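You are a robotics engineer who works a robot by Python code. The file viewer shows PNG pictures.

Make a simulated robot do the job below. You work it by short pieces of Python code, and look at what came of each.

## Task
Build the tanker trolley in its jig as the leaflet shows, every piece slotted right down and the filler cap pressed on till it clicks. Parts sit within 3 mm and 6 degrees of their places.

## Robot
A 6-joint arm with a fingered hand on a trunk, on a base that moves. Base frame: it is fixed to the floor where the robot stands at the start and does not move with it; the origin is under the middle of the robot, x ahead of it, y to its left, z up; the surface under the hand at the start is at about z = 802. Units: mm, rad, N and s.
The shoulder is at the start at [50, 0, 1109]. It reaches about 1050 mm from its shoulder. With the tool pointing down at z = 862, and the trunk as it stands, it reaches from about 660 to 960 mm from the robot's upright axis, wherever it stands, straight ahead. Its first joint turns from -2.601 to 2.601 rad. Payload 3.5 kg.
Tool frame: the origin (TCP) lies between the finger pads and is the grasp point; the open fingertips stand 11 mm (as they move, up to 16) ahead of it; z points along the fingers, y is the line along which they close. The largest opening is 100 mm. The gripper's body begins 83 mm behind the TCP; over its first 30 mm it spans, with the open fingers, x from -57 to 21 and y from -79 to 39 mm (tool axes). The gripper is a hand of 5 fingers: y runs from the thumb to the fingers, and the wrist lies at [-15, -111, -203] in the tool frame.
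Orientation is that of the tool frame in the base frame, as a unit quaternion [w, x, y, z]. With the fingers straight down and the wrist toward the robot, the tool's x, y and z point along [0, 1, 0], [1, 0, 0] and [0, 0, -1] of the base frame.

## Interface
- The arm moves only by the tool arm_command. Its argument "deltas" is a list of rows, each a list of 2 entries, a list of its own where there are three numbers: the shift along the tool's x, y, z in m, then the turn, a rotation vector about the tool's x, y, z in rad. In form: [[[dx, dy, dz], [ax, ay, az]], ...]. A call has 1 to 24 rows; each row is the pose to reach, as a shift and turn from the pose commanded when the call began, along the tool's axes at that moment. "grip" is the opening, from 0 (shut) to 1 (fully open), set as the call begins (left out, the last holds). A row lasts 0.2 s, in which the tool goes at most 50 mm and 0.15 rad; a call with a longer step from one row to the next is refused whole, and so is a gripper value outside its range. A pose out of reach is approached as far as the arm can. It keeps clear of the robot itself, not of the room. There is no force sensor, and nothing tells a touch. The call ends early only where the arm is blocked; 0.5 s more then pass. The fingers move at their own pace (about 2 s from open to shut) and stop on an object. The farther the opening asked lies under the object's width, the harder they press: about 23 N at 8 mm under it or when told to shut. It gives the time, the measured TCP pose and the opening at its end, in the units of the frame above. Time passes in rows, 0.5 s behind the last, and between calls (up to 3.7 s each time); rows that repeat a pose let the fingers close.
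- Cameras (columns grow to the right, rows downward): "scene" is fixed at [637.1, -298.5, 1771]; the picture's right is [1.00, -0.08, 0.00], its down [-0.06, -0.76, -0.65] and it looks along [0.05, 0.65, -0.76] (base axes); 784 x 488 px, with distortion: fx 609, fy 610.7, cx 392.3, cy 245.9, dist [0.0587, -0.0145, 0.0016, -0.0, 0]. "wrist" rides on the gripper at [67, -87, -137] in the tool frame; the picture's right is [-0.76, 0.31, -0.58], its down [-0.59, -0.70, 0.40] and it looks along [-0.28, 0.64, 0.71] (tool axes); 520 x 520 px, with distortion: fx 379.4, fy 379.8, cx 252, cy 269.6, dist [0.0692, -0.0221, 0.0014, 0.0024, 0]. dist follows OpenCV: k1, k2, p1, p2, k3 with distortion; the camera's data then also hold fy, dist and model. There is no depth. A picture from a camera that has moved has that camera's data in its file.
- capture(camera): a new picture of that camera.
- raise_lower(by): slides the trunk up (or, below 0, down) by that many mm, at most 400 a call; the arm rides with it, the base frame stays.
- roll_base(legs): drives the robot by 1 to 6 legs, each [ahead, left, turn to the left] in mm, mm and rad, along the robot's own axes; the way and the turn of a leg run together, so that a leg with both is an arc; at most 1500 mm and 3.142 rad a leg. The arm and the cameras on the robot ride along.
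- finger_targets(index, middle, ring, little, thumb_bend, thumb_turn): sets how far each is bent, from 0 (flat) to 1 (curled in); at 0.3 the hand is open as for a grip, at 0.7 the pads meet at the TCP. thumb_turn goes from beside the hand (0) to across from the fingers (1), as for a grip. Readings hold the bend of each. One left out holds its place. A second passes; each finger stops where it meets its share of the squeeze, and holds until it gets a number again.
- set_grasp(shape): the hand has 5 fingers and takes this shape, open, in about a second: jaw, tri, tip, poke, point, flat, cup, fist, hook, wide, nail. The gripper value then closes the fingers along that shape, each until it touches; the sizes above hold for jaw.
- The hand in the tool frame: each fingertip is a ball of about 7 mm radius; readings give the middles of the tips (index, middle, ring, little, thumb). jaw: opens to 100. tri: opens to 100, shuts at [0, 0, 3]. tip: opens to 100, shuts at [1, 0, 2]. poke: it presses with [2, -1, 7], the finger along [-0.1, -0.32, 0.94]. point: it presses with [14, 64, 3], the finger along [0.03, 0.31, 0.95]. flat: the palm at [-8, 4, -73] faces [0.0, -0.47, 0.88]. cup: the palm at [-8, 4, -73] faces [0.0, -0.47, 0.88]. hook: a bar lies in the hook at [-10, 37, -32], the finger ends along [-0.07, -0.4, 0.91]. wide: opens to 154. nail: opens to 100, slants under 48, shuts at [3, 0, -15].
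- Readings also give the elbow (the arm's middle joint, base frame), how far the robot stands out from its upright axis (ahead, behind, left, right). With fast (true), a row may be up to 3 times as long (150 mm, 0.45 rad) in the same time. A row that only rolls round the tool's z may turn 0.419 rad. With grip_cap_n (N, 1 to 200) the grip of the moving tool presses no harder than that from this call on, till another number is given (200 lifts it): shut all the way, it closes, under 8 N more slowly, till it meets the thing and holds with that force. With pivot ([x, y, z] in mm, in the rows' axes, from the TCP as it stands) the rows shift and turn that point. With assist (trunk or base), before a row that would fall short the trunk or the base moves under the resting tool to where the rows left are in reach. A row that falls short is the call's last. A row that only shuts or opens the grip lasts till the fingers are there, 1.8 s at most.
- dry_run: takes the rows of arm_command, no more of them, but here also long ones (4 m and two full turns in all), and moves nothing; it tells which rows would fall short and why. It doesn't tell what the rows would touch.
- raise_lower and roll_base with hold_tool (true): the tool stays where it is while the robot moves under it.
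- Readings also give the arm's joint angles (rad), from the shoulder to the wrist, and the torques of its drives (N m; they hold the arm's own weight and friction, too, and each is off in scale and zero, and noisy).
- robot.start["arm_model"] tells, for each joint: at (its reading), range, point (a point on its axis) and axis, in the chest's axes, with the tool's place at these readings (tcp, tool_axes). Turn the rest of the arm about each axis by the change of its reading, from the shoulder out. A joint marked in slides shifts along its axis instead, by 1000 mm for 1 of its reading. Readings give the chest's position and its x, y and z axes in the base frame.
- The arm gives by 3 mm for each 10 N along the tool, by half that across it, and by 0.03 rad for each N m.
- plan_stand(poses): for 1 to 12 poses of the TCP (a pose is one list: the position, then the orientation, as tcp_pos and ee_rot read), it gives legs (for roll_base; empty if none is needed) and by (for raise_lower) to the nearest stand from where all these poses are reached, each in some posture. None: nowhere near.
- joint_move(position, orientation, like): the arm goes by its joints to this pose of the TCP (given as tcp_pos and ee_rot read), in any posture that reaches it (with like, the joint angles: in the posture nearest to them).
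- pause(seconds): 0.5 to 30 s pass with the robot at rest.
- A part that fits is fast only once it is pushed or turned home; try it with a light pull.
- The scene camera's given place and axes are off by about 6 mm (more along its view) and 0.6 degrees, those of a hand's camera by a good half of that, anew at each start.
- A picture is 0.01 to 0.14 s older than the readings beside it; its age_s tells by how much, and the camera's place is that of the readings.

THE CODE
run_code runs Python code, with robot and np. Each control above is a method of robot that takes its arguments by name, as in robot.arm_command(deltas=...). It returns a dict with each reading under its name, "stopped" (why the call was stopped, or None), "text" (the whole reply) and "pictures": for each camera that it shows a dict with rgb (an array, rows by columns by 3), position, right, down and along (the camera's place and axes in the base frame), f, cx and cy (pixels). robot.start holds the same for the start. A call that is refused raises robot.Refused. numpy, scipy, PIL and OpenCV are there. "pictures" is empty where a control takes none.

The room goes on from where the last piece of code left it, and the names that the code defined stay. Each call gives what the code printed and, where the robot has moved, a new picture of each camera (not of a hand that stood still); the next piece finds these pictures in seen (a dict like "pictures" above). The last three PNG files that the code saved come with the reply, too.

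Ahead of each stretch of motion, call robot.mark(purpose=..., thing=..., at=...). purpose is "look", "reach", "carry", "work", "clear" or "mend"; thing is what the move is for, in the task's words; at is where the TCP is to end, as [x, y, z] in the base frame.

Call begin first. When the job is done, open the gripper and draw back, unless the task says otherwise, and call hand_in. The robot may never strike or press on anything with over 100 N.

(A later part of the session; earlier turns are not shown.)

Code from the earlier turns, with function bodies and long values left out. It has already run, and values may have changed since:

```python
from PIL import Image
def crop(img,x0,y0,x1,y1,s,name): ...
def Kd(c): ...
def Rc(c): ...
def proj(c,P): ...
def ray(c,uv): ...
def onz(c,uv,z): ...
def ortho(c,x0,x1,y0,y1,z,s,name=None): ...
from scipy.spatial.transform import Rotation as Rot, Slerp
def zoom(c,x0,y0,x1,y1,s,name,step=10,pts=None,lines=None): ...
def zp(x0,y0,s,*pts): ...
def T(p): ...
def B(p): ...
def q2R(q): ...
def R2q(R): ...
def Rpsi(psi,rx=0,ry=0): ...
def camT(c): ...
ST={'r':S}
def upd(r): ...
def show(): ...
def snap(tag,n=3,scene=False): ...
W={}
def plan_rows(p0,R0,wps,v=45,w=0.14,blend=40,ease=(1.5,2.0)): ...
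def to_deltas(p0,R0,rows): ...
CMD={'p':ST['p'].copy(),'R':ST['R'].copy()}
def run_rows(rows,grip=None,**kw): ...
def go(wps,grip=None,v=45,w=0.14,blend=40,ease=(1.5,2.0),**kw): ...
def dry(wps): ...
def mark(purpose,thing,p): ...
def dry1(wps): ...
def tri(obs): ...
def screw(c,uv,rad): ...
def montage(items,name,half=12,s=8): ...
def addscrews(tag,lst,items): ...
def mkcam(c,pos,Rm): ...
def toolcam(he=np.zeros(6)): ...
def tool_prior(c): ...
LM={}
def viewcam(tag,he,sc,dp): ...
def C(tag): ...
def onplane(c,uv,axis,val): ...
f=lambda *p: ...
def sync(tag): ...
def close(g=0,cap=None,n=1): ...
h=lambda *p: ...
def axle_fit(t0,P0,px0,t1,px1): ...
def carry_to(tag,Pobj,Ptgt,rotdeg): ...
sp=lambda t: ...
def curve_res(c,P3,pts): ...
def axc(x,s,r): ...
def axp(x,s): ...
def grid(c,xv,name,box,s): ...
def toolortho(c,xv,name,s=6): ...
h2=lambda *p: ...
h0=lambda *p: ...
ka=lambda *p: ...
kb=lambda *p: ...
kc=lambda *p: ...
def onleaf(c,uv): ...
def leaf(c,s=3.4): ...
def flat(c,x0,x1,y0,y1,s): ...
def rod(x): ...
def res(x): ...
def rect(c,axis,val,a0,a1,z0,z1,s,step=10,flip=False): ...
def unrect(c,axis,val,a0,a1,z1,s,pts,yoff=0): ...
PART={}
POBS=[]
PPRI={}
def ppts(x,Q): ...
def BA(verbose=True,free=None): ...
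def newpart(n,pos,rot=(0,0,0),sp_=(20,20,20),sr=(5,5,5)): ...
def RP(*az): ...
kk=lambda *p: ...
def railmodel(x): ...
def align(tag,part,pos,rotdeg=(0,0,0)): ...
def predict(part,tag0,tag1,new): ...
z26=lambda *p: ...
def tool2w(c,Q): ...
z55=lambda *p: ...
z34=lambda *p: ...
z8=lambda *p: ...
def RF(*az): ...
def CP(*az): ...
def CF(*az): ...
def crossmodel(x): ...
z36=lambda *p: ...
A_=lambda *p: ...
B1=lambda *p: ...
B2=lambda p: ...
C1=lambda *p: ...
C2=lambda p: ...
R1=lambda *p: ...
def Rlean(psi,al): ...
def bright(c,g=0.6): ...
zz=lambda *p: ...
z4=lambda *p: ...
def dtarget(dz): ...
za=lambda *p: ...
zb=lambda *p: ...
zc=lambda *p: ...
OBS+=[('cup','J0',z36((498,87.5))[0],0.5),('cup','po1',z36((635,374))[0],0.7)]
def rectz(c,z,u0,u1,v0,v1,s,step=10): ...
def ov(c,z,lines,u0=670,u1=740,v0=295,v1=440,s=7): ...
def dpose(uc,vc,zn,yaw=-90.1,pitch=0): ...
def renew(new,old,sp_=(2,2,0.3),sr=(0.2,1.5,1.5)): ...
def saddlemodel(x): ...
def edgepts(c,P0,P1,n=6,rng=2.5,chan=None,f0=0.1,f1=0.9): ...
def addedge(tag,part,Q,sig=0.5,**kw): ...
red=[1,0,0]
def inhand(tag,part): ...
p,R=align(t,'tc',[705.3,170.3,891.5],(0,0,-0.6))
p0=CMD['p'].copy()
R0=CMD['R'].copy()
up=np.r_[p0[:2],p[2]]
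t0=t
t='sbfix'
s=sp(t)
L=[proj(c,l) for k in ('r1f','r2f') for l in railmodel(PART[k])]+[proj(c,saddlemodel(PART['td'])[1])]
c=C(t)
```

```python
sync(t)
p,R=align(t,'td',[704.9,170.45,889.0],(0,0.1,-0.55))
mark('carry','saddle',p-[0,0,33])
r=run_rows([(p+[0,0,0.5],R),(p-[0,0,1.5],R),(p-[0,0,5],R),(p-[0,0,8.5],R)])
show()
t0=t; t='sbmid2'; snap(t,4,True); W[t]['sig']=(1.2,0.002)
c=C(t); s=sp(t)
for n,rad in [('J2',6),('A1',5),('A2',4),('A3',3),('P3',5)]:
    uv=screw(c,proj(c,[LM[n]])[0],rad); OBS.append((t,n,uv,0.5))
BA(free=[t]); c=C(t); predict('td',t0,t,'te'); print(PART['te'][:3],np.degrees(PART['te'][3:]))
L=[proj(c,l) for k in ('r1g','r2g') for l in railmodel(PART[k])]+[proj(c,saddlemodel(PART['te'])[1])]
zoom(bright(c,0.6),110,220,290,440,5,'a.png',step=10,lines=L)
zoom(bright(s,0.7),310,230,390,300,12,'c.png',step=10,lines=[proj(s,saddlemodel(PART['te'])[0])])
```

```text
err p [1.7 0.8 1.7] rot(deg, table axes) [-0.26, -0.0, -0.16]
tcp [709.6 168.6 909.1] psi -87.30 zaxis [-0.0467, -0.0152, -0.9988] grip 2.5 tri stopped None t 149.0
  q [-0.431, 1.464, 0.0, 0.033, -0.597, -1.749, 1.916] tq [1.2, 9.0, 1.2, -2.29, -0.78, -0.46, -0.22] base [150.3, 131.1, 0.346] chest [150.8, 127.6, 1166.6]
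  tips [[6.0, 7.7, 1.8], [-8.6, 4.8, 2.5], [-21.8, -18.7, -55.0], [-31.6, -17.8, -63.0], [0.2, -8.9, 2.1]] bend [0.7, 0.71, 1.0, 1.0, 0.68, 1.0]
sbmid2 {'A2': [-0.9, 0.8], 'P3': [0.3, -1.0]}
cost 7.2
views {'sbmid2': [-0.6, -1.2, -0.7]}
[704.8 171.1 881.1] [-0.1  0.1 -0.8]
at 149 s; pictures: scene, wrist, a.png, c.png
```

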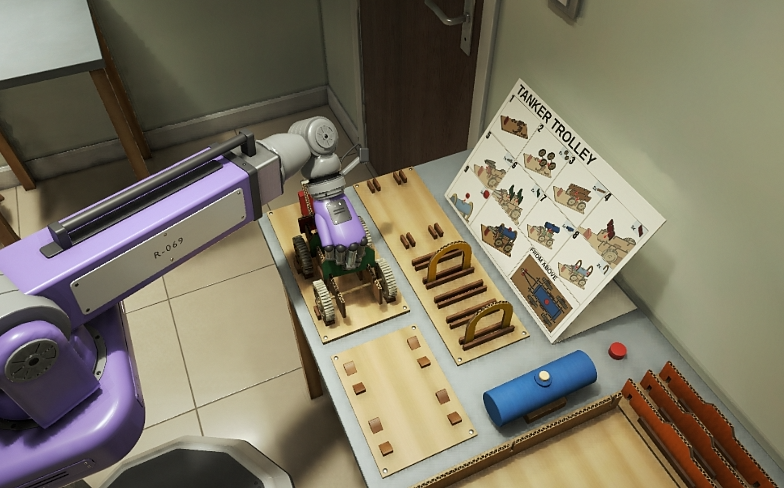

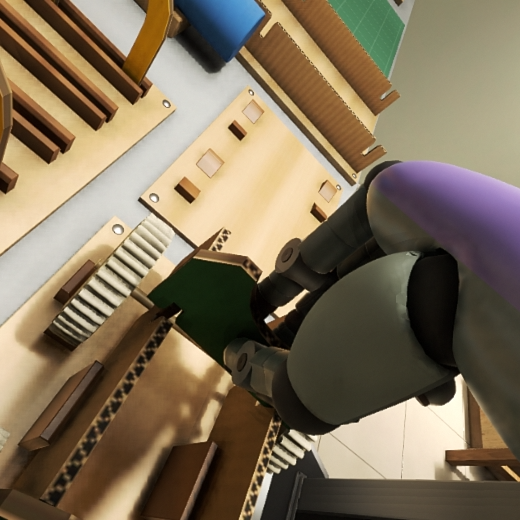

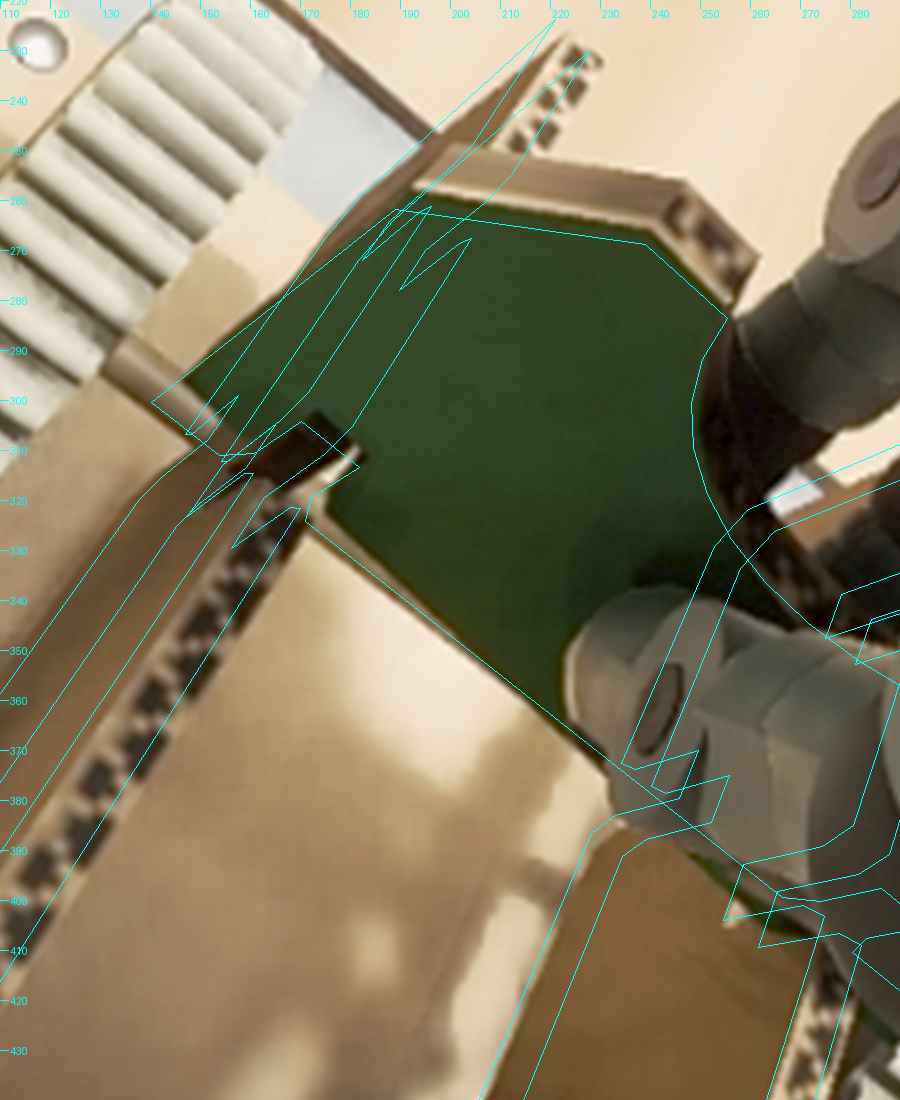

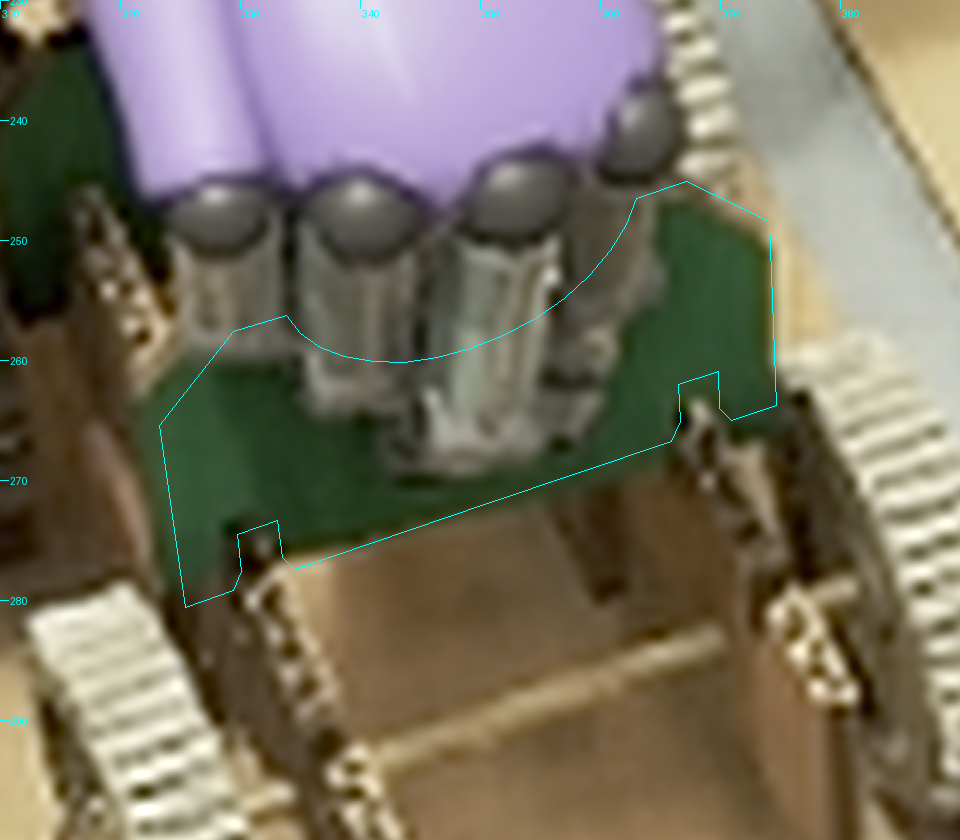

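```python
zoom(bright(c,0.5),135,240,275,345,7,'b.png',step=10)
zoom(bright(c,0.5),230,370,300,440,10,'a.png',step=10)
print(ST['r']['text'])
```

```text
clock: 149.0
tcp_pos: [610.5, 399.0, 909.1]
ee_rot: [0.011, 0.981, 0.195, -0.022]
grip_width: 2.5
shape: tri
bend: [0.7, 0.71, 1.0, 1.0, 0.68, 1.0]
fingertips: [[6.0, 7.7, 1.8], [-8.6, 4.8, 2.5], [-21.8, -18.7, -55.0], [-31.6, -17.8, -63.0], [0.2, -8.9, 2.1]]
joint angles: [-0.431, 1.464, 0.0, 0.033, -0.597, -1.749, 1.916]
joint torques: [1.2, 9.0, 1.2, -2.29, -0.78, -0.46, -0.22]
elbow: [491.4, 431.5, 1120.0]
joints allow a turn about the tool's z of: [0.524, -0.175]
trunk travel left (down, up): [-661.0, 49.0]
robot x, y, heading: [150.3, 131.1, 0.346]
stands out: [611.0, 343.0, 310.0, 310.0]
chest position: [150.8, 127.6, 1166.6]
chest axes: [[0.9407, 0.3391, -0.0005], [-0.3391, 0.9407, -0.0011], [0.0001, 0.0012, 1.0]]
at 149 s; pictures: b.png, a.png
```

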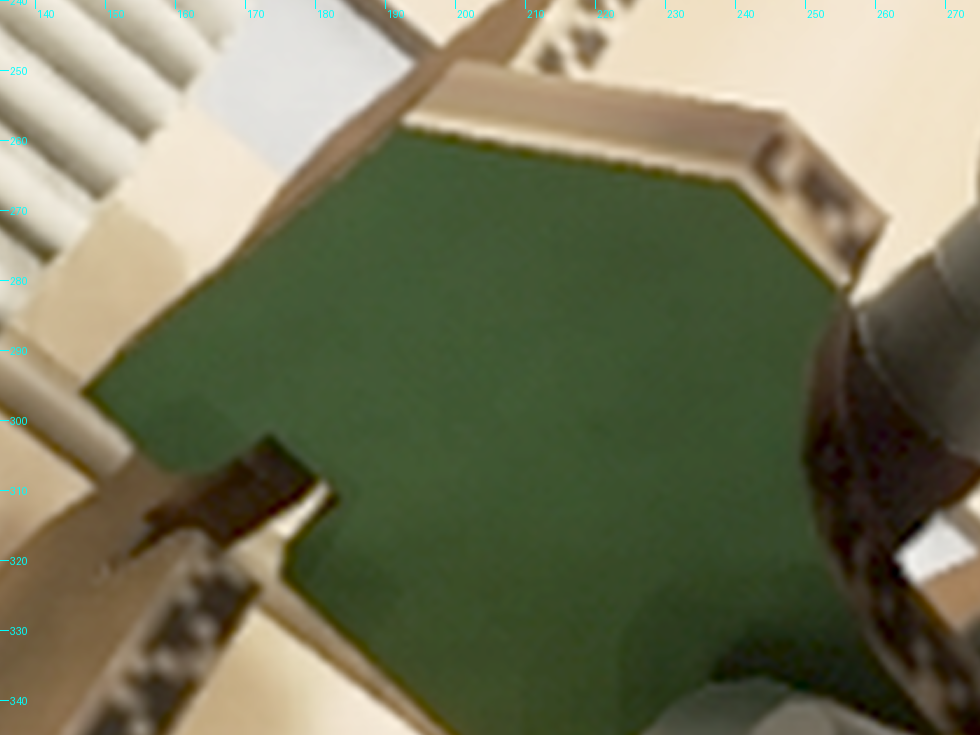

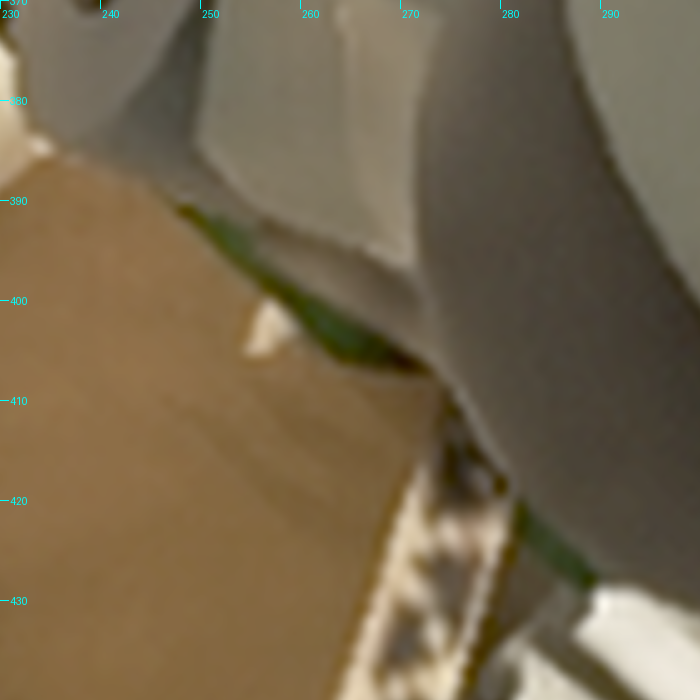

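```python
PPRI['te']=(PART['te'].copy(),np.r_[3,3,2,np.radians([4,4,6])])
POBS.append((t,'te',np.vstack([CF((48.7,0),(48.7,43.9),(35.8,59.2),(27.6,59.2),(39.25,13),(32.75,13),(41,0),(31,0),(-31,0)),CP((48.7,43.9),(35.8,59.2),(27.6,59.2))]),
  np.array([(146.3,295.6),(192,257.7),(240.3,266),(255.7,281.7),(173.5,302),(183.7,311),(158.8,307),(175,322.5),(263.8,405.8),(200,248.5),(247,256),(262,271)]),0.7))
BA(free=['te'],verbose=False)
addedge('S:'+t,'te',CP((-29,0),(-5,0)),chan=red,sig=0.4,n=3,rng=1.0)
addedge('S:'+t,'te',CP((15,0),(28,0)),chan=red,sig=0.4,n=2,rng=1.0)
renew('r1h','r1g'); renew('r2h_','r2g')
POBS.append((t,'r1h',np.vstack([RF((-105,52),(-37,52)),RP((-105,52),(-37,52))]),np.array([(223.3,226.8),(162.5,315.5),(230.8,232.3),(172.3,324)]),0.8))
POBS.append((t,'r2h_',np.vstack([RF((-38.75,35)),RP((-37,52))]),np.array([(254.3,405.5),(282,419.5)]),1.0))
addedge(t,'r1h',RP((-30,52),(10,52)),sig=0.7,n=4,rng=3)
BA(free=[t,'te','r1h','r2h_']); c=C(t)
for k in ('r2h_','r1h'): print(k,ppts(PART[k],[[0,-42,52],[0,-42,35],[0,42,52]]))
print(ppts(PART['te'],[[-36,0,0],[36,0,0],[-36,0,13],[36,0,13]]),c['tp'],inhand(t,'te'))
```

```text
S:sbmid2 [[-29.0, -3.0, 0.0], [-5.0, -3.0, 0.0]] [0.4 0.4 0.2]
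S:sbmid2 [[15.0, -3.0, 0.0], [28.0, -3.0, 0.0]] [-0.2  0.3]
sbmid2 [[-3.0, -30.0, 52.0], [-3.0, 10.0, 52.0]] [-3.   1.8 -2.5 -2. ]
S:sbmid2 te [0.2, 0.2, -0.0]
S:sbmid2 te [-0.4, 0.1]
sbmid2 {'A2': [-0.8, 0.7], 'P3': [0.4, -1.0]}
sbmid2 te [-0.6, 0.4, 1.0, -0.6, -0.1, -0.7, 0.3, -0.4, 0.4, -1.2, 0.9, -0.2, -0.6, 0.4, -1.0, -0.6, 0.8, -0.0, -0.0, 0.7, -0.6, 0.7, -0.3, 1.4]
sbmid2 r1h [0.4, -0.5, 0.3, 0.9, -0.3, 0.1, -0.3, -0.5]
sbmid2 r2h_ [-0.1, 3.6, 0.3, -4.6]
sbmid2 r1h [-0.7, 4.0, -0.5, -0.2]
cost 40.2
views {'sbmid2': [-0.6, -1.4, -0.7]}
te [703.8 171.2 880.2] [-0.23, 0.72, -5.97] sd [0.4 0.3 0.5] [0.4, 0.22, 0.33]
r1h [738.8 212.3 833.8] [0.3, 1.55, -1.02] sd [1.2 0.5 0.3] [0.18, 1.24, 0.23]
r2h_ [670.  214.7 834.1] [-0.4, -1.67, -0.39] sd [1.3 1.  0.3] [0.2, 1.42, 1.41]
r2h_ [[668.2 173.1 886.4]
 [668.7 173.  869.4]
 [668.8 257.1 885.8]]
r1h [[739.4 170.  885.6]
 [738.9 170.1 868.6]
 [740.9 254.  886. ]]
[[668.  174.9 880.6]
 [739.6 167.4 879.7]
 [668.2 175.  893.6]
 [739.8 167.5 892.7]] [707.8 168.4 908. ] (array([-2.5, -3.2, 28. ]), array([ 0.5, -1.9, -8.6]))
at 149 s; pictures: none, as the robot has not moved
```

```python
sync(t)
p,R=align(t,'te',[704.3,170.6,880.5],(0,0.3,-3.0))
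mark('mend','saddle',p)
r=run_rows([(p,R),(p,R),(p,R)],grip=0,grip_cap_n=7)
show()
t0=t; t='sbmid3'; snap(t,4,True); W[t]['sig']=(1.2,0.002)
c=C(t); s=sp(t)
for n,rad in [('J2',6),('A1',5),('A2',4),('A3',3),('P3',5)]:
    uv=screw(c,proj(c,[LM[n]])[0],rad); OBS.append((t,n,uv,0.5))
BA(free=[t]); c=C(t); predict('te',t0,t,'tf'); print(PART['tf'][:3],np.degrees(PART['tf'][3:]))
L=[proj(c,l) for k in ('r1g','r2g') for l in railmodel(PART[k])]+[proj(c,saddlemodel(PART['tf'])[1])]
zoom(bright(c,0.6),110,220,290,440,5,'a.png',step=10,lines=L)
zoom(bright(c,0.5),135,240,275,345,7,'b.png',step=10)
zoom(bright(s,0.7),310,230,390,300,12,'c.png',step=10,lines=[proj(s,saddlemodel(PART['tf'])[0])])
```

```text
err p [3.1 2.2 1.2] rot(deg, table axes) [-0.26, -0.28, 0.23]
tcp [711.3 170.1 909.6] psi -84.14 zaxis [-0.0339, -0.014, -0.9993] grip 1.0 tri stopped None t 150.4
  q [-0.435, 1.464, 0.0, 0.024, -0.609, -1.712, 1.88] tq [1.1, 8.87, 1.01, -2.17, -0.81, -0.43, -0.21] base [150.3, 131.1, 0.346] chest [150.8, 127.5, 1166.6]
  tips [[9.0, 6.8, 2.4], [-8.3, 6.0, 3.9], [-21.8, -18.7, -55.0], [-31.6, -17.8, -63.0], [1.3, -9.7, 2.1]] bend [0.7, 0.7, 1.0, 1.0, 0.68, 1.0]
code10:11: RuntimeWarning: invalid value encountered in divide
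  uv=np.array([(w*X).sum(),(w*Y).sum()])/w.sum()
numpy/_core/fromnumeric.py:3860: RuntimeWarning: Mean of empty slice.
  return _methods._mean(a, axis=axis, dtype=dtype,
numpy/_core/_methods.py:144: RuntimeWarning: invalid value encountered in scalar divide
  ret = ret.dtype.type(ret / rcount)
Traceback (most recent call last):
  File "code130", line 10, in <module>
    BA(free=[t]); c=C(t); predict('te',t0,t,'tf'); print(PART['tf'][:3],np.degrees(PART['tf'][3:]))
    ~~^^^^^^^^^^
  File "code36", line 52, in BA
    s=least_squares(res,x0,x_scale='jac',loss='soft_l1',f_scale=2.0)
ValueError: Residuals are not finite in the initial point.
at 150 s; pictures: scene, wrist
```

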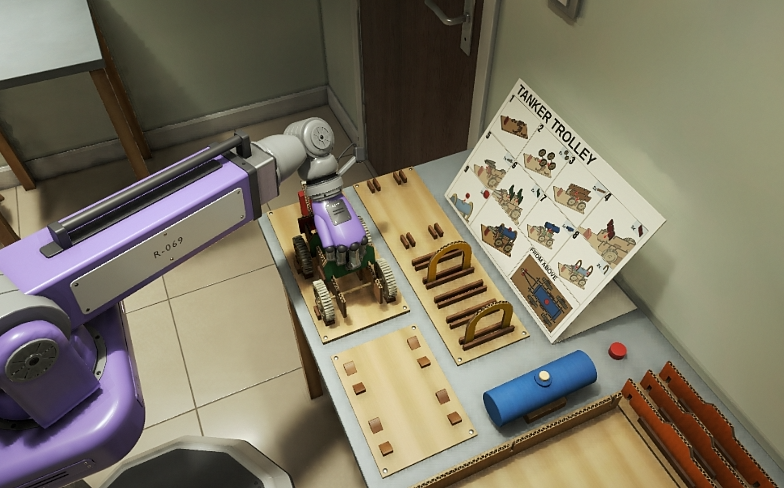

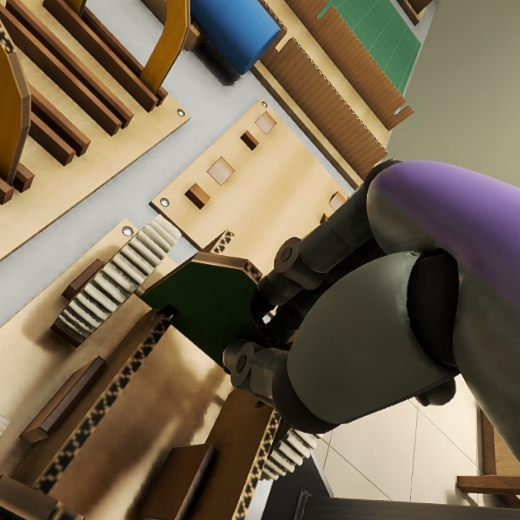

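```python
OBS[:]=[o for o in OBS if not(o[0]==t and o[1]=='A3')]
BA(free=[t]); c=C(t); predict('te',t0,t,'tf'); print(PART['tf'][:3],np.degrees(PART['tf'][3:]))
L=[proj(c,l) for k in ('r1g','r2g') for l in railmodel(PART[k])]+[proj(c,saddlemodel(PART['tf'])[1])]
zoom(bright(c,0.6),110,220,290,440,5,'a.png',step=10,lines=L)
zoom(bright(c,0.5),135,240,275,345,7,'b.png',step=10)
zoom(bright(s,0.7),310,230,390,300,12,'c.png',step=10,lines=[proj(s,saddlemodel(PART['tf'])[0])])
```

```text
sbmid3 {'A2': [-1.0, 1.3]}
cost 8.4
views {'sbmid3': [-1.0, -2.0, -1.1]}
[704.4 171.1 880.3] [-0.   0.1 -2.8]
at 150 s; pictures: a.png, b.png, c.png
```

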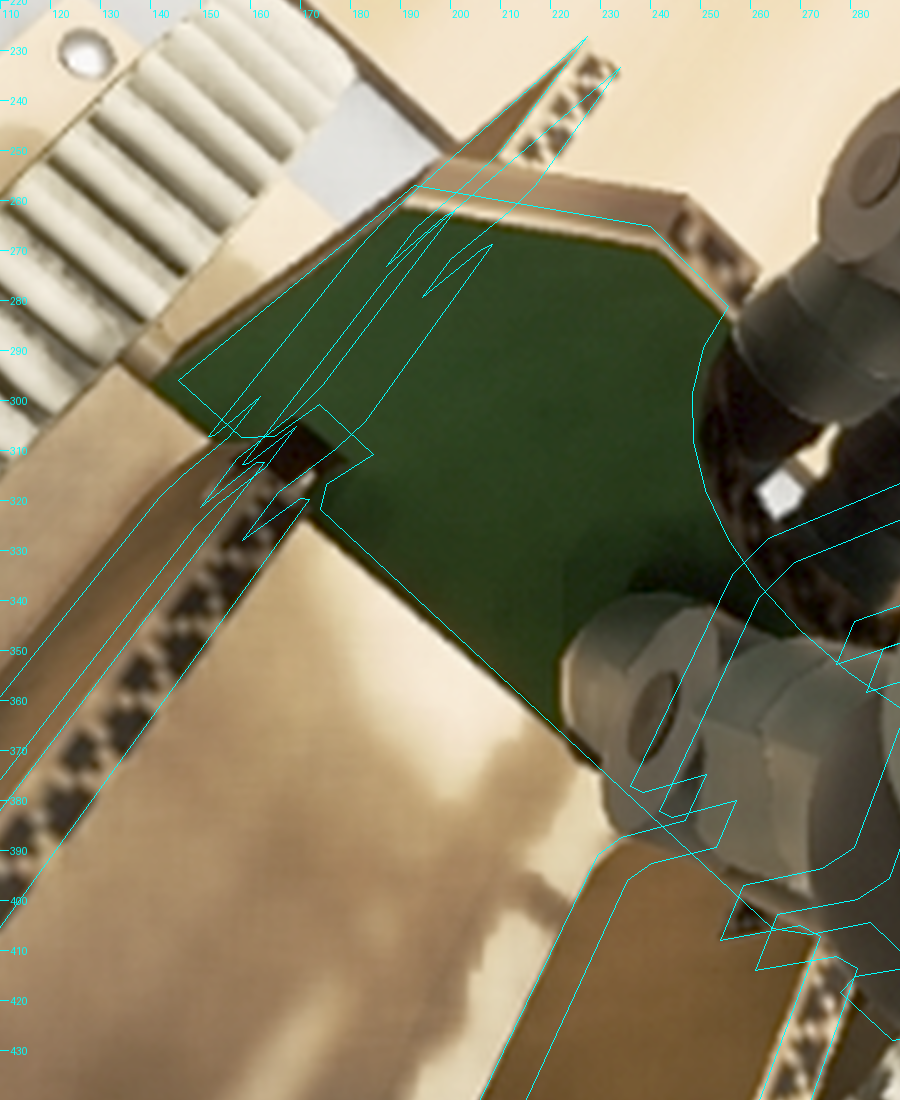

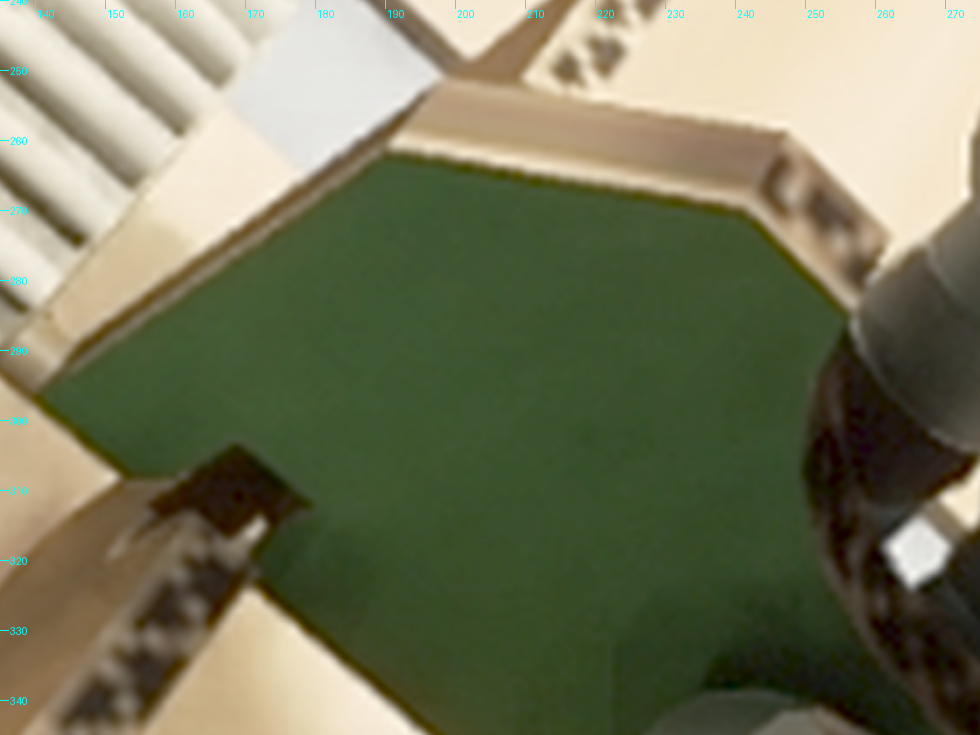

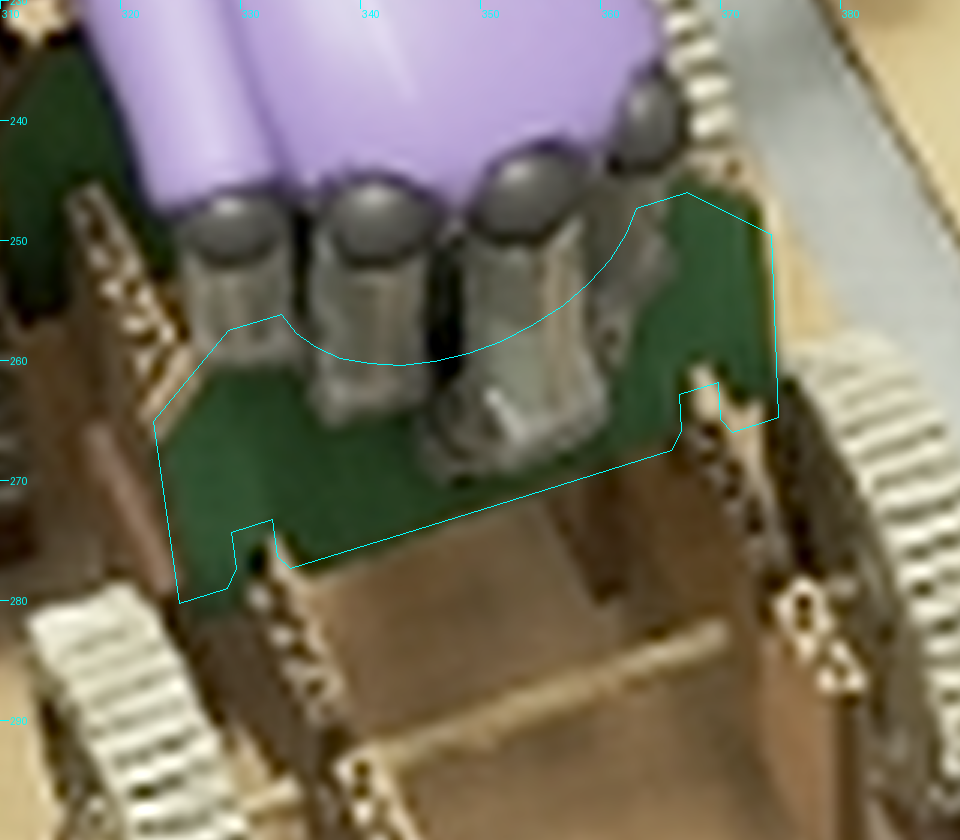

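```python
PPRI['tf']=(PART['tf'].copy(),np.r_[3,3,2,np.radians([4,4,6])])
POBS.append((t,'tf',np.vstack([CF((48.7,0),(48.7,43.9),(35.8,59.2),(27.6,59.2),(39.25,13),(32.75,13),(41,0),(31,0)),CP((48.7,43.9),(35.8,59.2),(27.6,59.2))]),
  np.array([(139.6,296.8),(190,261.3),(241.3,269.7),(256.5,285.3),(168.7,303.2),(179.8,312),(153,308.4),(170,322.7),(198,250.8),(247.3,258.5),(262.3,274)]),0.7))
POBS.append((t,'tf',CF((-30,0),(30,0)),np.array([(185,335.3),(196.5,344.8),(218,362.7)]),0.5,'line'))
BA(free=['tf'],verbose=False)
addedge('S:'+t,'tf',CP((-29,0),(0,0)),chan=red,sig=0.4,n=3,rng=1.0)
addedge('S:'+t,'tf',CP((15,0),(28,0)),chan=red,sig=0.4,n=2,rng=1.0)
BA(free=[t,'tf']); c=C(t)
print(ppts(PART['tf'],[[-36,0,0],[36,0,0],[-36,0,13],[36,0,13]]),c['tp'],inhand(t,'tf'))
```

```text
S:sbmid3 [[-29.0, -3.0, 0.0], [0.0, -3.0, 0.0]] [0.7 0.8 0.8]
S:sbmid3 [[15.0, -3.0, 0.0], [28.0, -3.0, 0.0]] [-1.   0.8]
S:sbmid3 tf [0.1, 0.2, 0.2]
S:sbmid3 tf [-1.5, 0.3]
sbmid3 {'A2': [-0.9, 1.3]}
sbmid3 tf [-0.4, 0.6, 0.6, -0.7, -0.3, -0.5, 0.8, -0.6, 0.8, -0.9, 1.1, -0.1, -0.4, 0.1, -0.5, -0.4, -0.9, 0.8, -0.8, 1.0, 0.1, 0.8]
sbmid3 tf [-0.0, 0.0, 0.0]
cost 23.6
views {'sbmid3': [-1.0, -2.4, -1.6]}
tf [706.7 171.2 880.8] [-0.06, -2.2, 1.65] sd [0.4 0.4 0.5] [0.41, 0.27, 0.41]
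[[670.8 170.2 879.4]
 [742.7 172.2 882.2]
 [670.3 170.2 892.4]
 [742.2 172.2 895.2]] [708.2 168.1 907.8] (array([-0.2, -3.5, 27. ]), array([ 0.3, -4.3, -4.2]))
at 150 s; pictures: none, as the robot has not moved
```

```python
off=ST['p']-C(t)['tp']
sync(t)
p,R=align(t,'tf',[704.9,170.45,880.0],(0,0,-0.5))
mark('carry','saddle',p-[0,0,24])
r=run_rows([(p,R),(p-[0,0,3],R),(p-[0,0,7],R),(p-[0,0,11],R),(p-[0,0,14],R)])
ez=(ST['p']-off-CMD['p'])[2]; print('z lag',ez,ST['r'].get('joint_torques'))
show()
if ez<2.0:
    r=run_rows([(p-[0,0,18],R),(p-[0,0,22],R),(p-[0,0,25],R)]); show()
t0=t; t='sbin'; snap(t,4,True); W[t]['sig']=(1.2,0.002)
c=C(t); s=sp(t)
for n,rad in [('J2',6),('A1',5),('A2',4),('P3',5)]:
    uv=screw(c,proj(c,[LM[n]])[0],rad)
    if np.isfinite(uv).all() and np.linalg.norm(uv-proj(c,[LM[n]])[0])<4: OBS.append((t,n,uv,0.5))
BA(free=[t]); c=C(t); predict('tf',t0,t,'tg'); print(PART['tg'][:3],np.degrees(PART['tg'][3:]))
newpart('tseat',[704.8,170.45,856.0],(0,0,-0.5))
L=[proj(c,l) for k in ('r1g','r2g') for l in railmodel(PART[k])]+[proj(c,saddlemodel(PART['tseat'])[1])]
zoom(bright(c,0.6),110,190,320,440,4,'a.png',step=10,lines=L)
zoom(bright(s,0.7),310,230,390,305,12,'c.png',step=10,lines=[proj(s,saddlemodel(PART['tseat'])[0])])
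```

```text
err p [2.2 1.5 1.6] rot(deg, table axes) [0.11, -0.04, 0.2]
z lag -0.23338299421243391 None
tcp [709.5 168.7 894.5] psi -86.12 zaxis [-0.0735, -0.0059, -0.9973] grip 0.2 tri stopped None t 151.9
  q [-0.422, 1.442, 0.0, 0.035, -0.585, -1.73, 1.894] tq [0.83, 8.36, 1.09, -3.54, -0.61, -0.59, -0.24] base [150.3, 131.1, 0.346] chest [150.8, 127.6, 1166.5]
  tips [[7.9, 6.4, 2.5], [-8.9, 5.2, 4.3], [-21.8, -18.7, -55.0], [-31.6, -17.8, -63.0], [-0.9, -8.0, 2.3]] bend [0.71, 0.71, 1.0, 1.0, 0.69, 1.0]
err p [2.3 0.7 3.5] rot(deg, table axes) [0.16, 0.3, 0.31]
tcp [709.6 167.9 885.4] psi -86.01 zaxis [-0.0794, -0.0051, -0.9968] grip 0.7 tri stopped None t 153.3
  q [-0.419, 1.424, 0.0, 0.038, -0.581, -1.717, 1.895] tq [1.42, 5.7, 1.2, -3.95, -0.03, -0.53, -0.18] base [150.3, 131.1, 0.346] chest [150.5, 127.5, 1166.6]
  tips [[6.6, 3.8, 1.3], [-8.8, 3.4, 2.8], [-22.2, -18.8, -55.9], [-31.6, -17.8, -63.0], [-0.5, -7.7, 2.2]] bend [0.71, 0.72, 1.0, 1.0, 0.69, 1.0]
sbin {'A2': [-1.7, 1.2]}
cost 9.4
views {'sbin': [-0.6, -1.6, -0.5]}
[705.8 169.9 858.1] [ 0.3  0.3 -0.3]
at 153 s; pictures: scene, wrist, a.png, c.png
```

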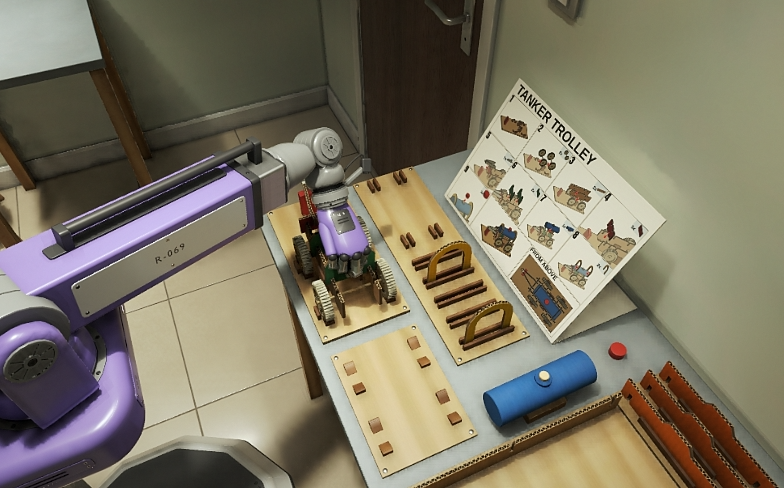

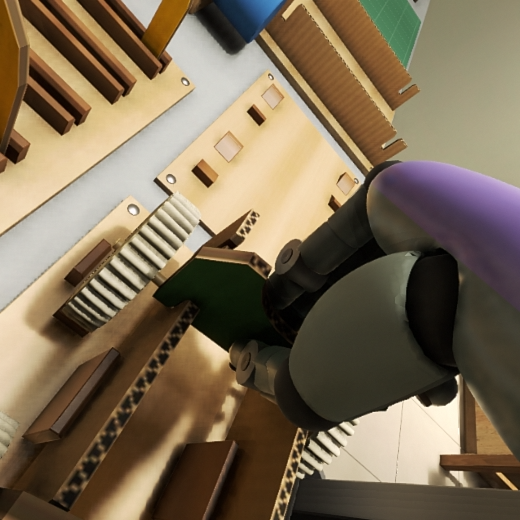

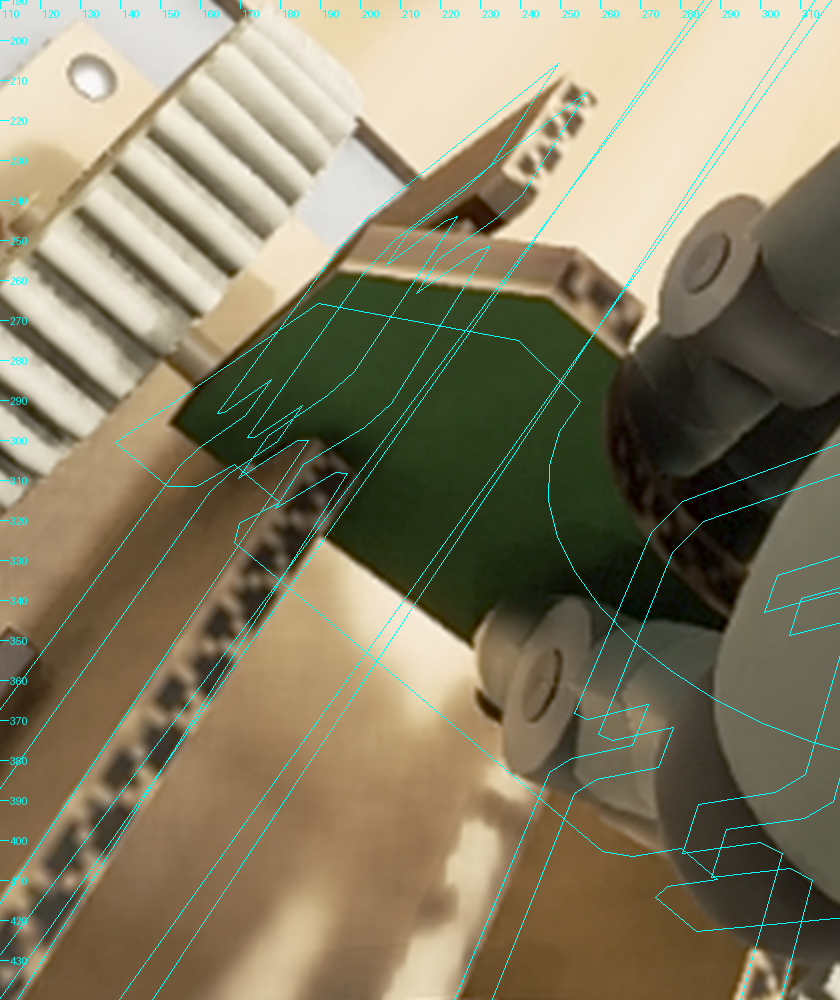

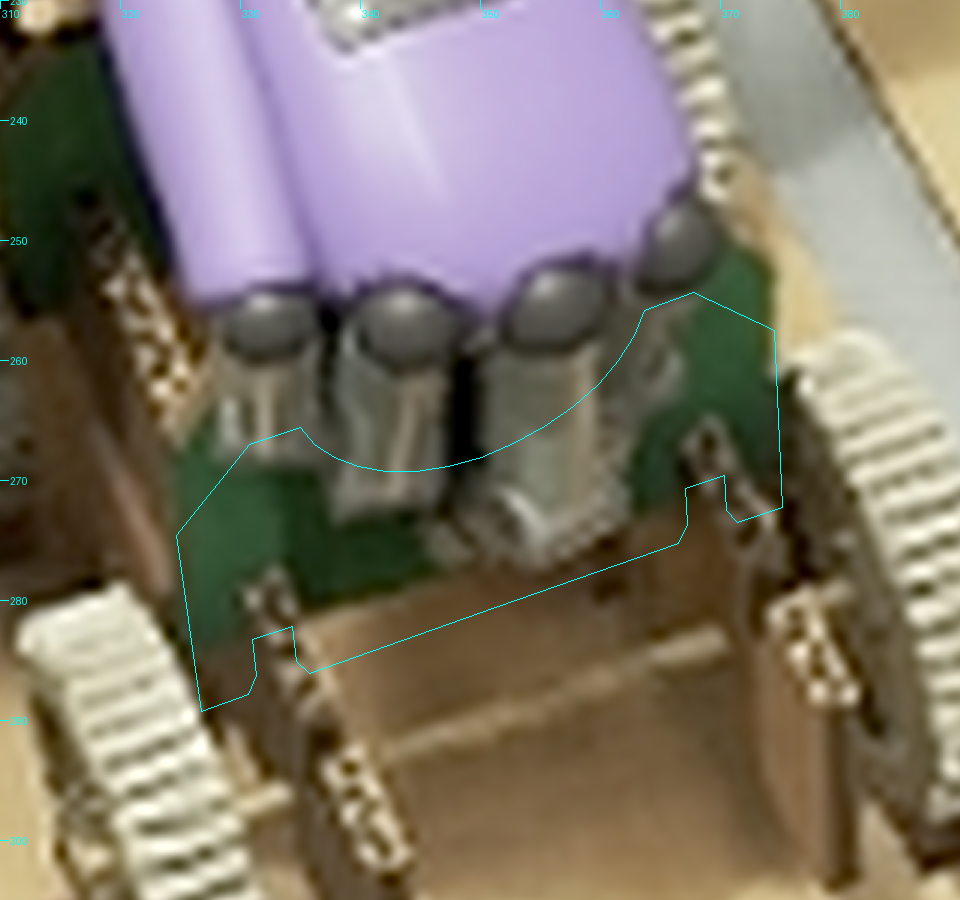

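```python
zoom(bright(c,0.5),140,195,290,365,6,'b.png',step=10)
zoom(bright(c,0.6),150,380,330,520,5.5,'a.png',step=10,lines=[proj(c,l) for l in railmodel(PART['r2g'])])
a=zoom(sp('sbover'),305,255,400,330,7,None,step=10); b=zoom(s,305,255,400,330,7,None,step=10)
Image.fromarray(np.hstack([a,b])).save('c.png')
```

```text
at 153 s; pictures: b.png, a.png, c.png
```

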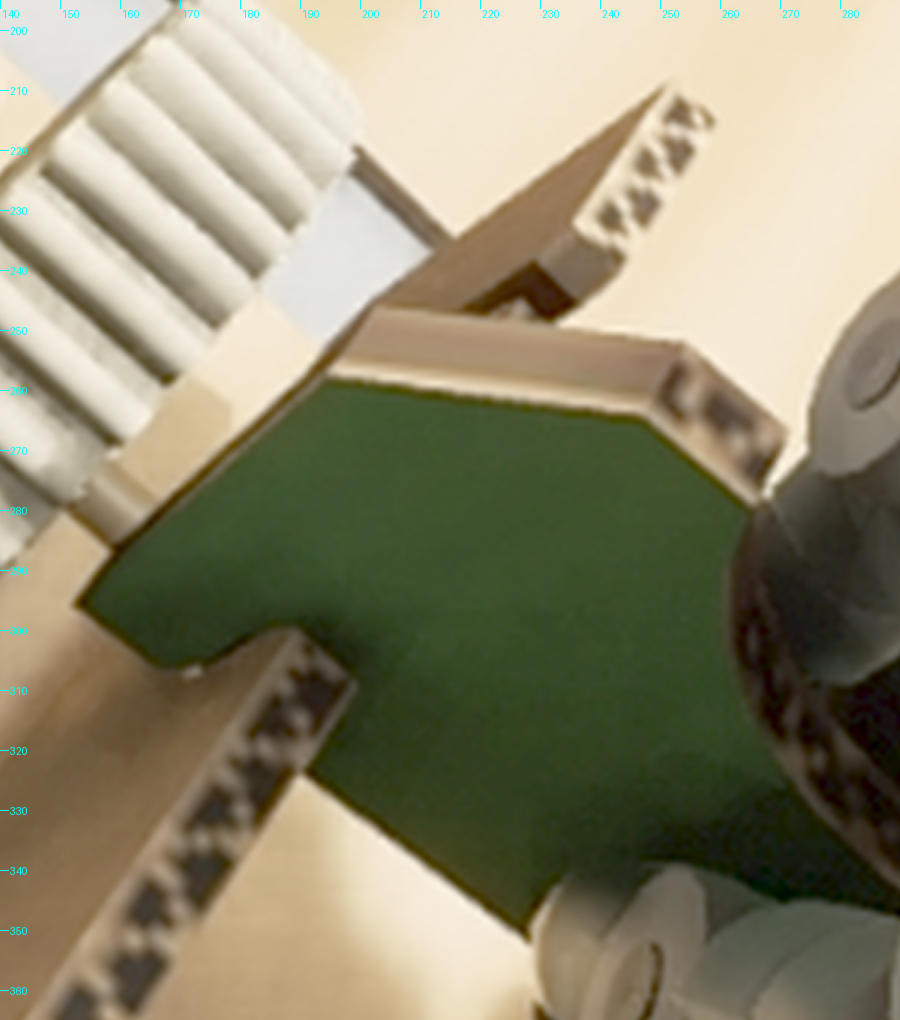

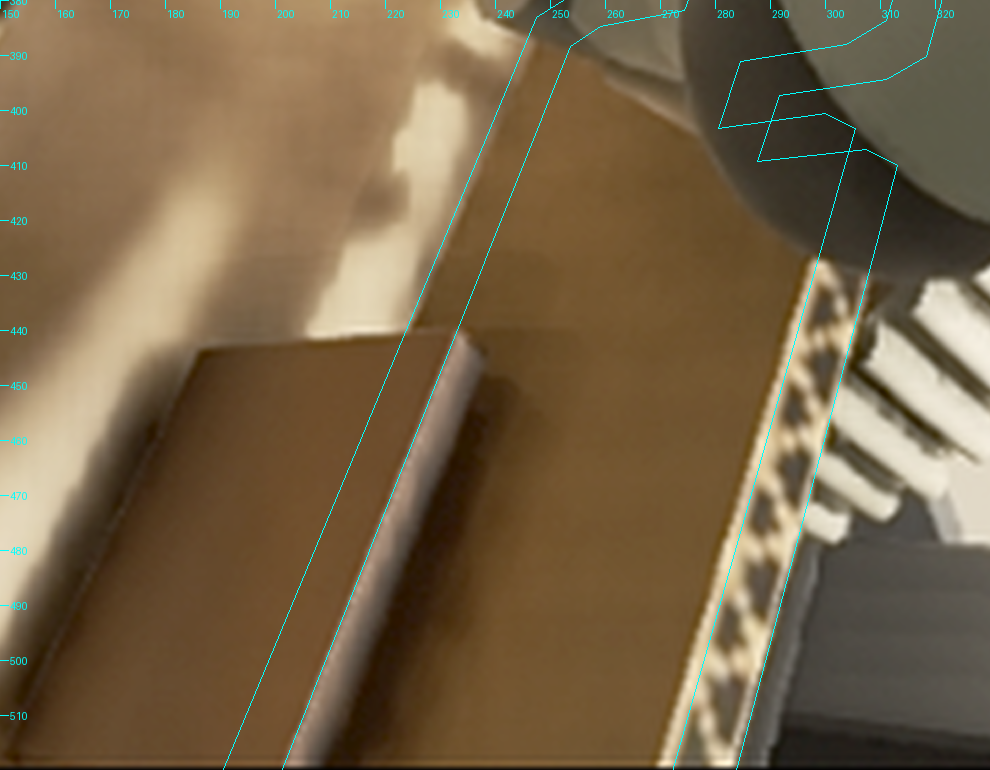

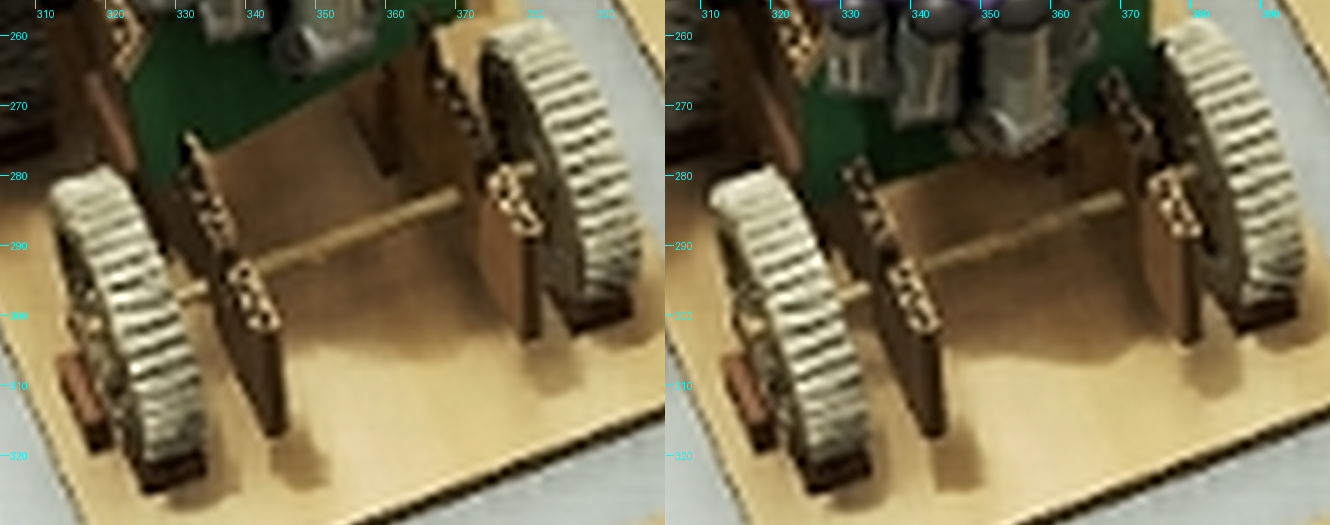

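```python
newpart('tg',[704.5,170.5,867.5],(0,0,-0.5),sp_=(3,2,3),sr=(4,4,3))
POBS.append((t,'tg',np.vstack([CF((48.7,0),(48.7,43.9),(35.8,59.2),(27.6,59.2),(41,0)),CP((48.7,43.9),(35.8,59.2),(27.6,59.2))]),
  np.array([(152,295.5),(194.3,257.3),(247,264),(266,279.5),(166,305.8),(202.3,246),(254,252),(271.3,268)]),0.7))
POBS.append((t,'tg',CF((-30,0),(30,0)),np.array([(192,324.7),(210,338.3),(227,351.2)]),0.5,'line'))
BA(free=['tg'],verbose=False)
addedge('S:'+t,'tg',CP((-29,0),(-8,0)),chan=red,sig=0.4,n=3,rng=1.5)
renew('r1i','r1g'); renew('r2i','r2g')
POBS.append((t,'r1i',np.vstack([RF((-105,52),(-83,52),(-37,52)),RP((-105,52),(-83,52),(-37,52))]),np.array([(252,208.5),(235.5,232),(189.5,300),(259.7,214.7),(244.5,238.3),(199.7,308.7)]),0.8))
addedge(t,'r1i',RP((-20,52),(25,52)),sig=0.7,n=4,rng=2.5)
addedge(t,'r2i',RF((-22,52),(5,52)),sig=0.7,n=4,rng=2.5)
addedge(t,'r2i',RF((-50,0),(-25,0)),sig=0.7,n=4,rng=3)
BA(free=[t,'tg','r1i','r2i']); c=C(t)
for k in ('r2i','r1i'): print(k,ppts(PART[k],[[0,-42,52],[0,-42,35],[0,42,35]]))
print(ppts(PART['tg'],[[-36,0,0],[36,0,0],[-36,0,13],[36,0,13]]),c['tp'],inhand(t,'tg'))
```

```text
S:sbin [[-29.0, -3.0, 0.0], [-8.0, -3.0, 0.0]] [0.4 0.5 0.4]
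sbin [[-3.0, -20.0, 52.0], [-3.0, 25.0, 52.0]] [ 1.4 -0.5 -1.4 -0.8]
sbin [[3.0, -22.0, 52.0], [3.0, 5.0, 52.0]] [1.3 1.6 2.  2.3]
sbin [[3.0, -50.0, 0.0], [3.0, -25.0, 0.0]] [-1.6  2.9 -1.   2.6]
S:sbin tg [-0.0, 0.1, 0.0]
sbin {'A2': [-1.6, 1.2]}
sbin tg [-0.3, -0.2, 0.8, -0.7, 0.0, -0.3, -0.0, -0.2, 0.1, 0.1, -0.2, 0.5, -0.8, 0.7, 0.3, 0.1]
sbin tg [0.2, 0.0, -0.2]
sbin r1i [0.5, -1.2, 0.1, 0.3, 0.1, -0.1, -0.2, -0.3, -1.2, 1.4, -0.4, -0.5]
sbin r1i [2.8, 0.6, -0.7, -0.5]
sbin r2i [0.0, -0.0, 0.0, -0.1]
sbin r2i [-1.9, 2.4, -1.7, 1.6]
cost 36.5
views {'sbin': [-0.6, -1.6, -0.7]}
tg [703.7 168.6 870.2] [-4.26, 5.01, 1.26] sd [0.4 0.4 0.5] [0.33, 0.28, 0.41]
r1i [738.8 211.7 833.8] [0.29, 1.95, -1.11] sd [1.1 0.5 0.3] [0.18, 1.22, 0.18]
r2i [671.  212.5 834.1] [-0.36, -0.55, -1.1] sd [0.8 2.  0.3] [0.2, 0.68, 0.89]
r2i [[669.7 170.8 886.4]
 [669.9 170.7 869.4]
 [671.5 254.7 868.9]]
r1i [[739.8 169.5 885.6]
 [739.2 169.5 868.6]
 [740.8 253.5 869. ]]
[[667.8 167.9 873.3]
 [739.5 169.3 867. ]
 [669.  168.9 886.2]
 [740.7 170.2 879.9]] [708.4 166.4 884.8] (array([-3.3, -2.4, 14.9]), array([-4.1,  0.6, -2.8]))
at 153 s; pictures: none, as the robot has not moved
```

```python
p,R=align(t,'tg',[704.6,170.3,874.5],(0,0,-1.0))
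print(CMD['p'],c['tp'],p)
p0=CMD['p'].copy(); R0=CMD['R'].copy()
mark('mend','saddle',p)
Rh_=Rot.from_rotvec(Rot.from_matrix(R@R0.T).as_rotvec()/2).as_matrix()@R0
r=run_rows([(p0+[0,0,4.5],R0),((p0+p)/2+[0,0,3.0],Rh_),(p,R)])
show()
def reg(t,lst=(('J2',6),('A1',5),('A2',4),('A3',3),('P3',5))):
    c=C(t)
    for n,rad in lst:
        q=proj(c,[LM[n]])[0]
        if not(8<q[0]<512 and 8<q[1]<512): continue
        with np.errstate(all='ignore'):
            import warnings
            with warnings.catch_warnings():
                warnings.simplefilter('ignore'); uv=screw(c,q,rad)
        if np.isfinite(uv).all() and np.linalg.norm(uv-q)<4: OBS.append((t,n,uv,0.5))
    print('screws',[o[1] for o in OBS if o[0]==t])
    BA(free=[t]); return C(t)
t0=t; t='sbfix2'; snap(t,4,True); W[t]['sig']=(1.2,0.002)
c=reg(t); s=sp(t); predict('tg',t0,t,'th'); print(PART['th'][:3],np.degrees(PART['th'][3:]))
L=[proj(c,l) for k in ('r1i','r2i') for l in railmodel(PART[k])]+[proj(c,saddlemodel(PART['th'])[1])]
zoom(bright(c,0.6),110,190,320,440,4,'a.png',step=10,lines=L)
zoom(bright(c,0.5),140,195,290,365,6,'b.png',step=10)
zoom(bright(s,0.7),310,230,390,305,12,'c.png',step=10,lines=[proj(s,saddlemodel(PART['th'])[0])])
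```

```text
[707.3 167.2 881.9] [708.4 166.4 884.8] [707.9 166.9 889.3]
err p [2.1 1.8 1.2] rot(deg, table axes) [-0.04, 0.16, -0.08]
tcp [710.  168.7 890.5] psi -88.22 zaxis [0.0073, 0.0717, -0.9974] grip 0.0 tri stopped None t 154.3
  q [-0.403, 1.442, 0.0, 0.017, -0.536, -1.651, 1.957] tq [1.55, 8.89, 1.09, -2.98, -0.74, -0.43, -0.27] base [150.2, 131.1, 0.346] chest [150.8, 127.5, 1166.6]
  tips [[8.3, 4.6, 1.7], [-8.6, 3.8, 4.3], [-22.7, -19.1, -55.8], [-31.6, -17.8, -63.0], [-0.2, -7.1, 1.6]] bend [0.71, 0.71, 1.0, 1.0, 0.7, 1.0]
screws ['J2', 'A1', 'A2', 'A3', 'P3']
cost 2.0
views {'sbfix2': [-0.7, -0.6, -0.4]}
[704.8 171.  875.4] [-0.   0.2 -1. ]
at 154 s; pictures: scene, wrist, a.png, b.png, c.png
```

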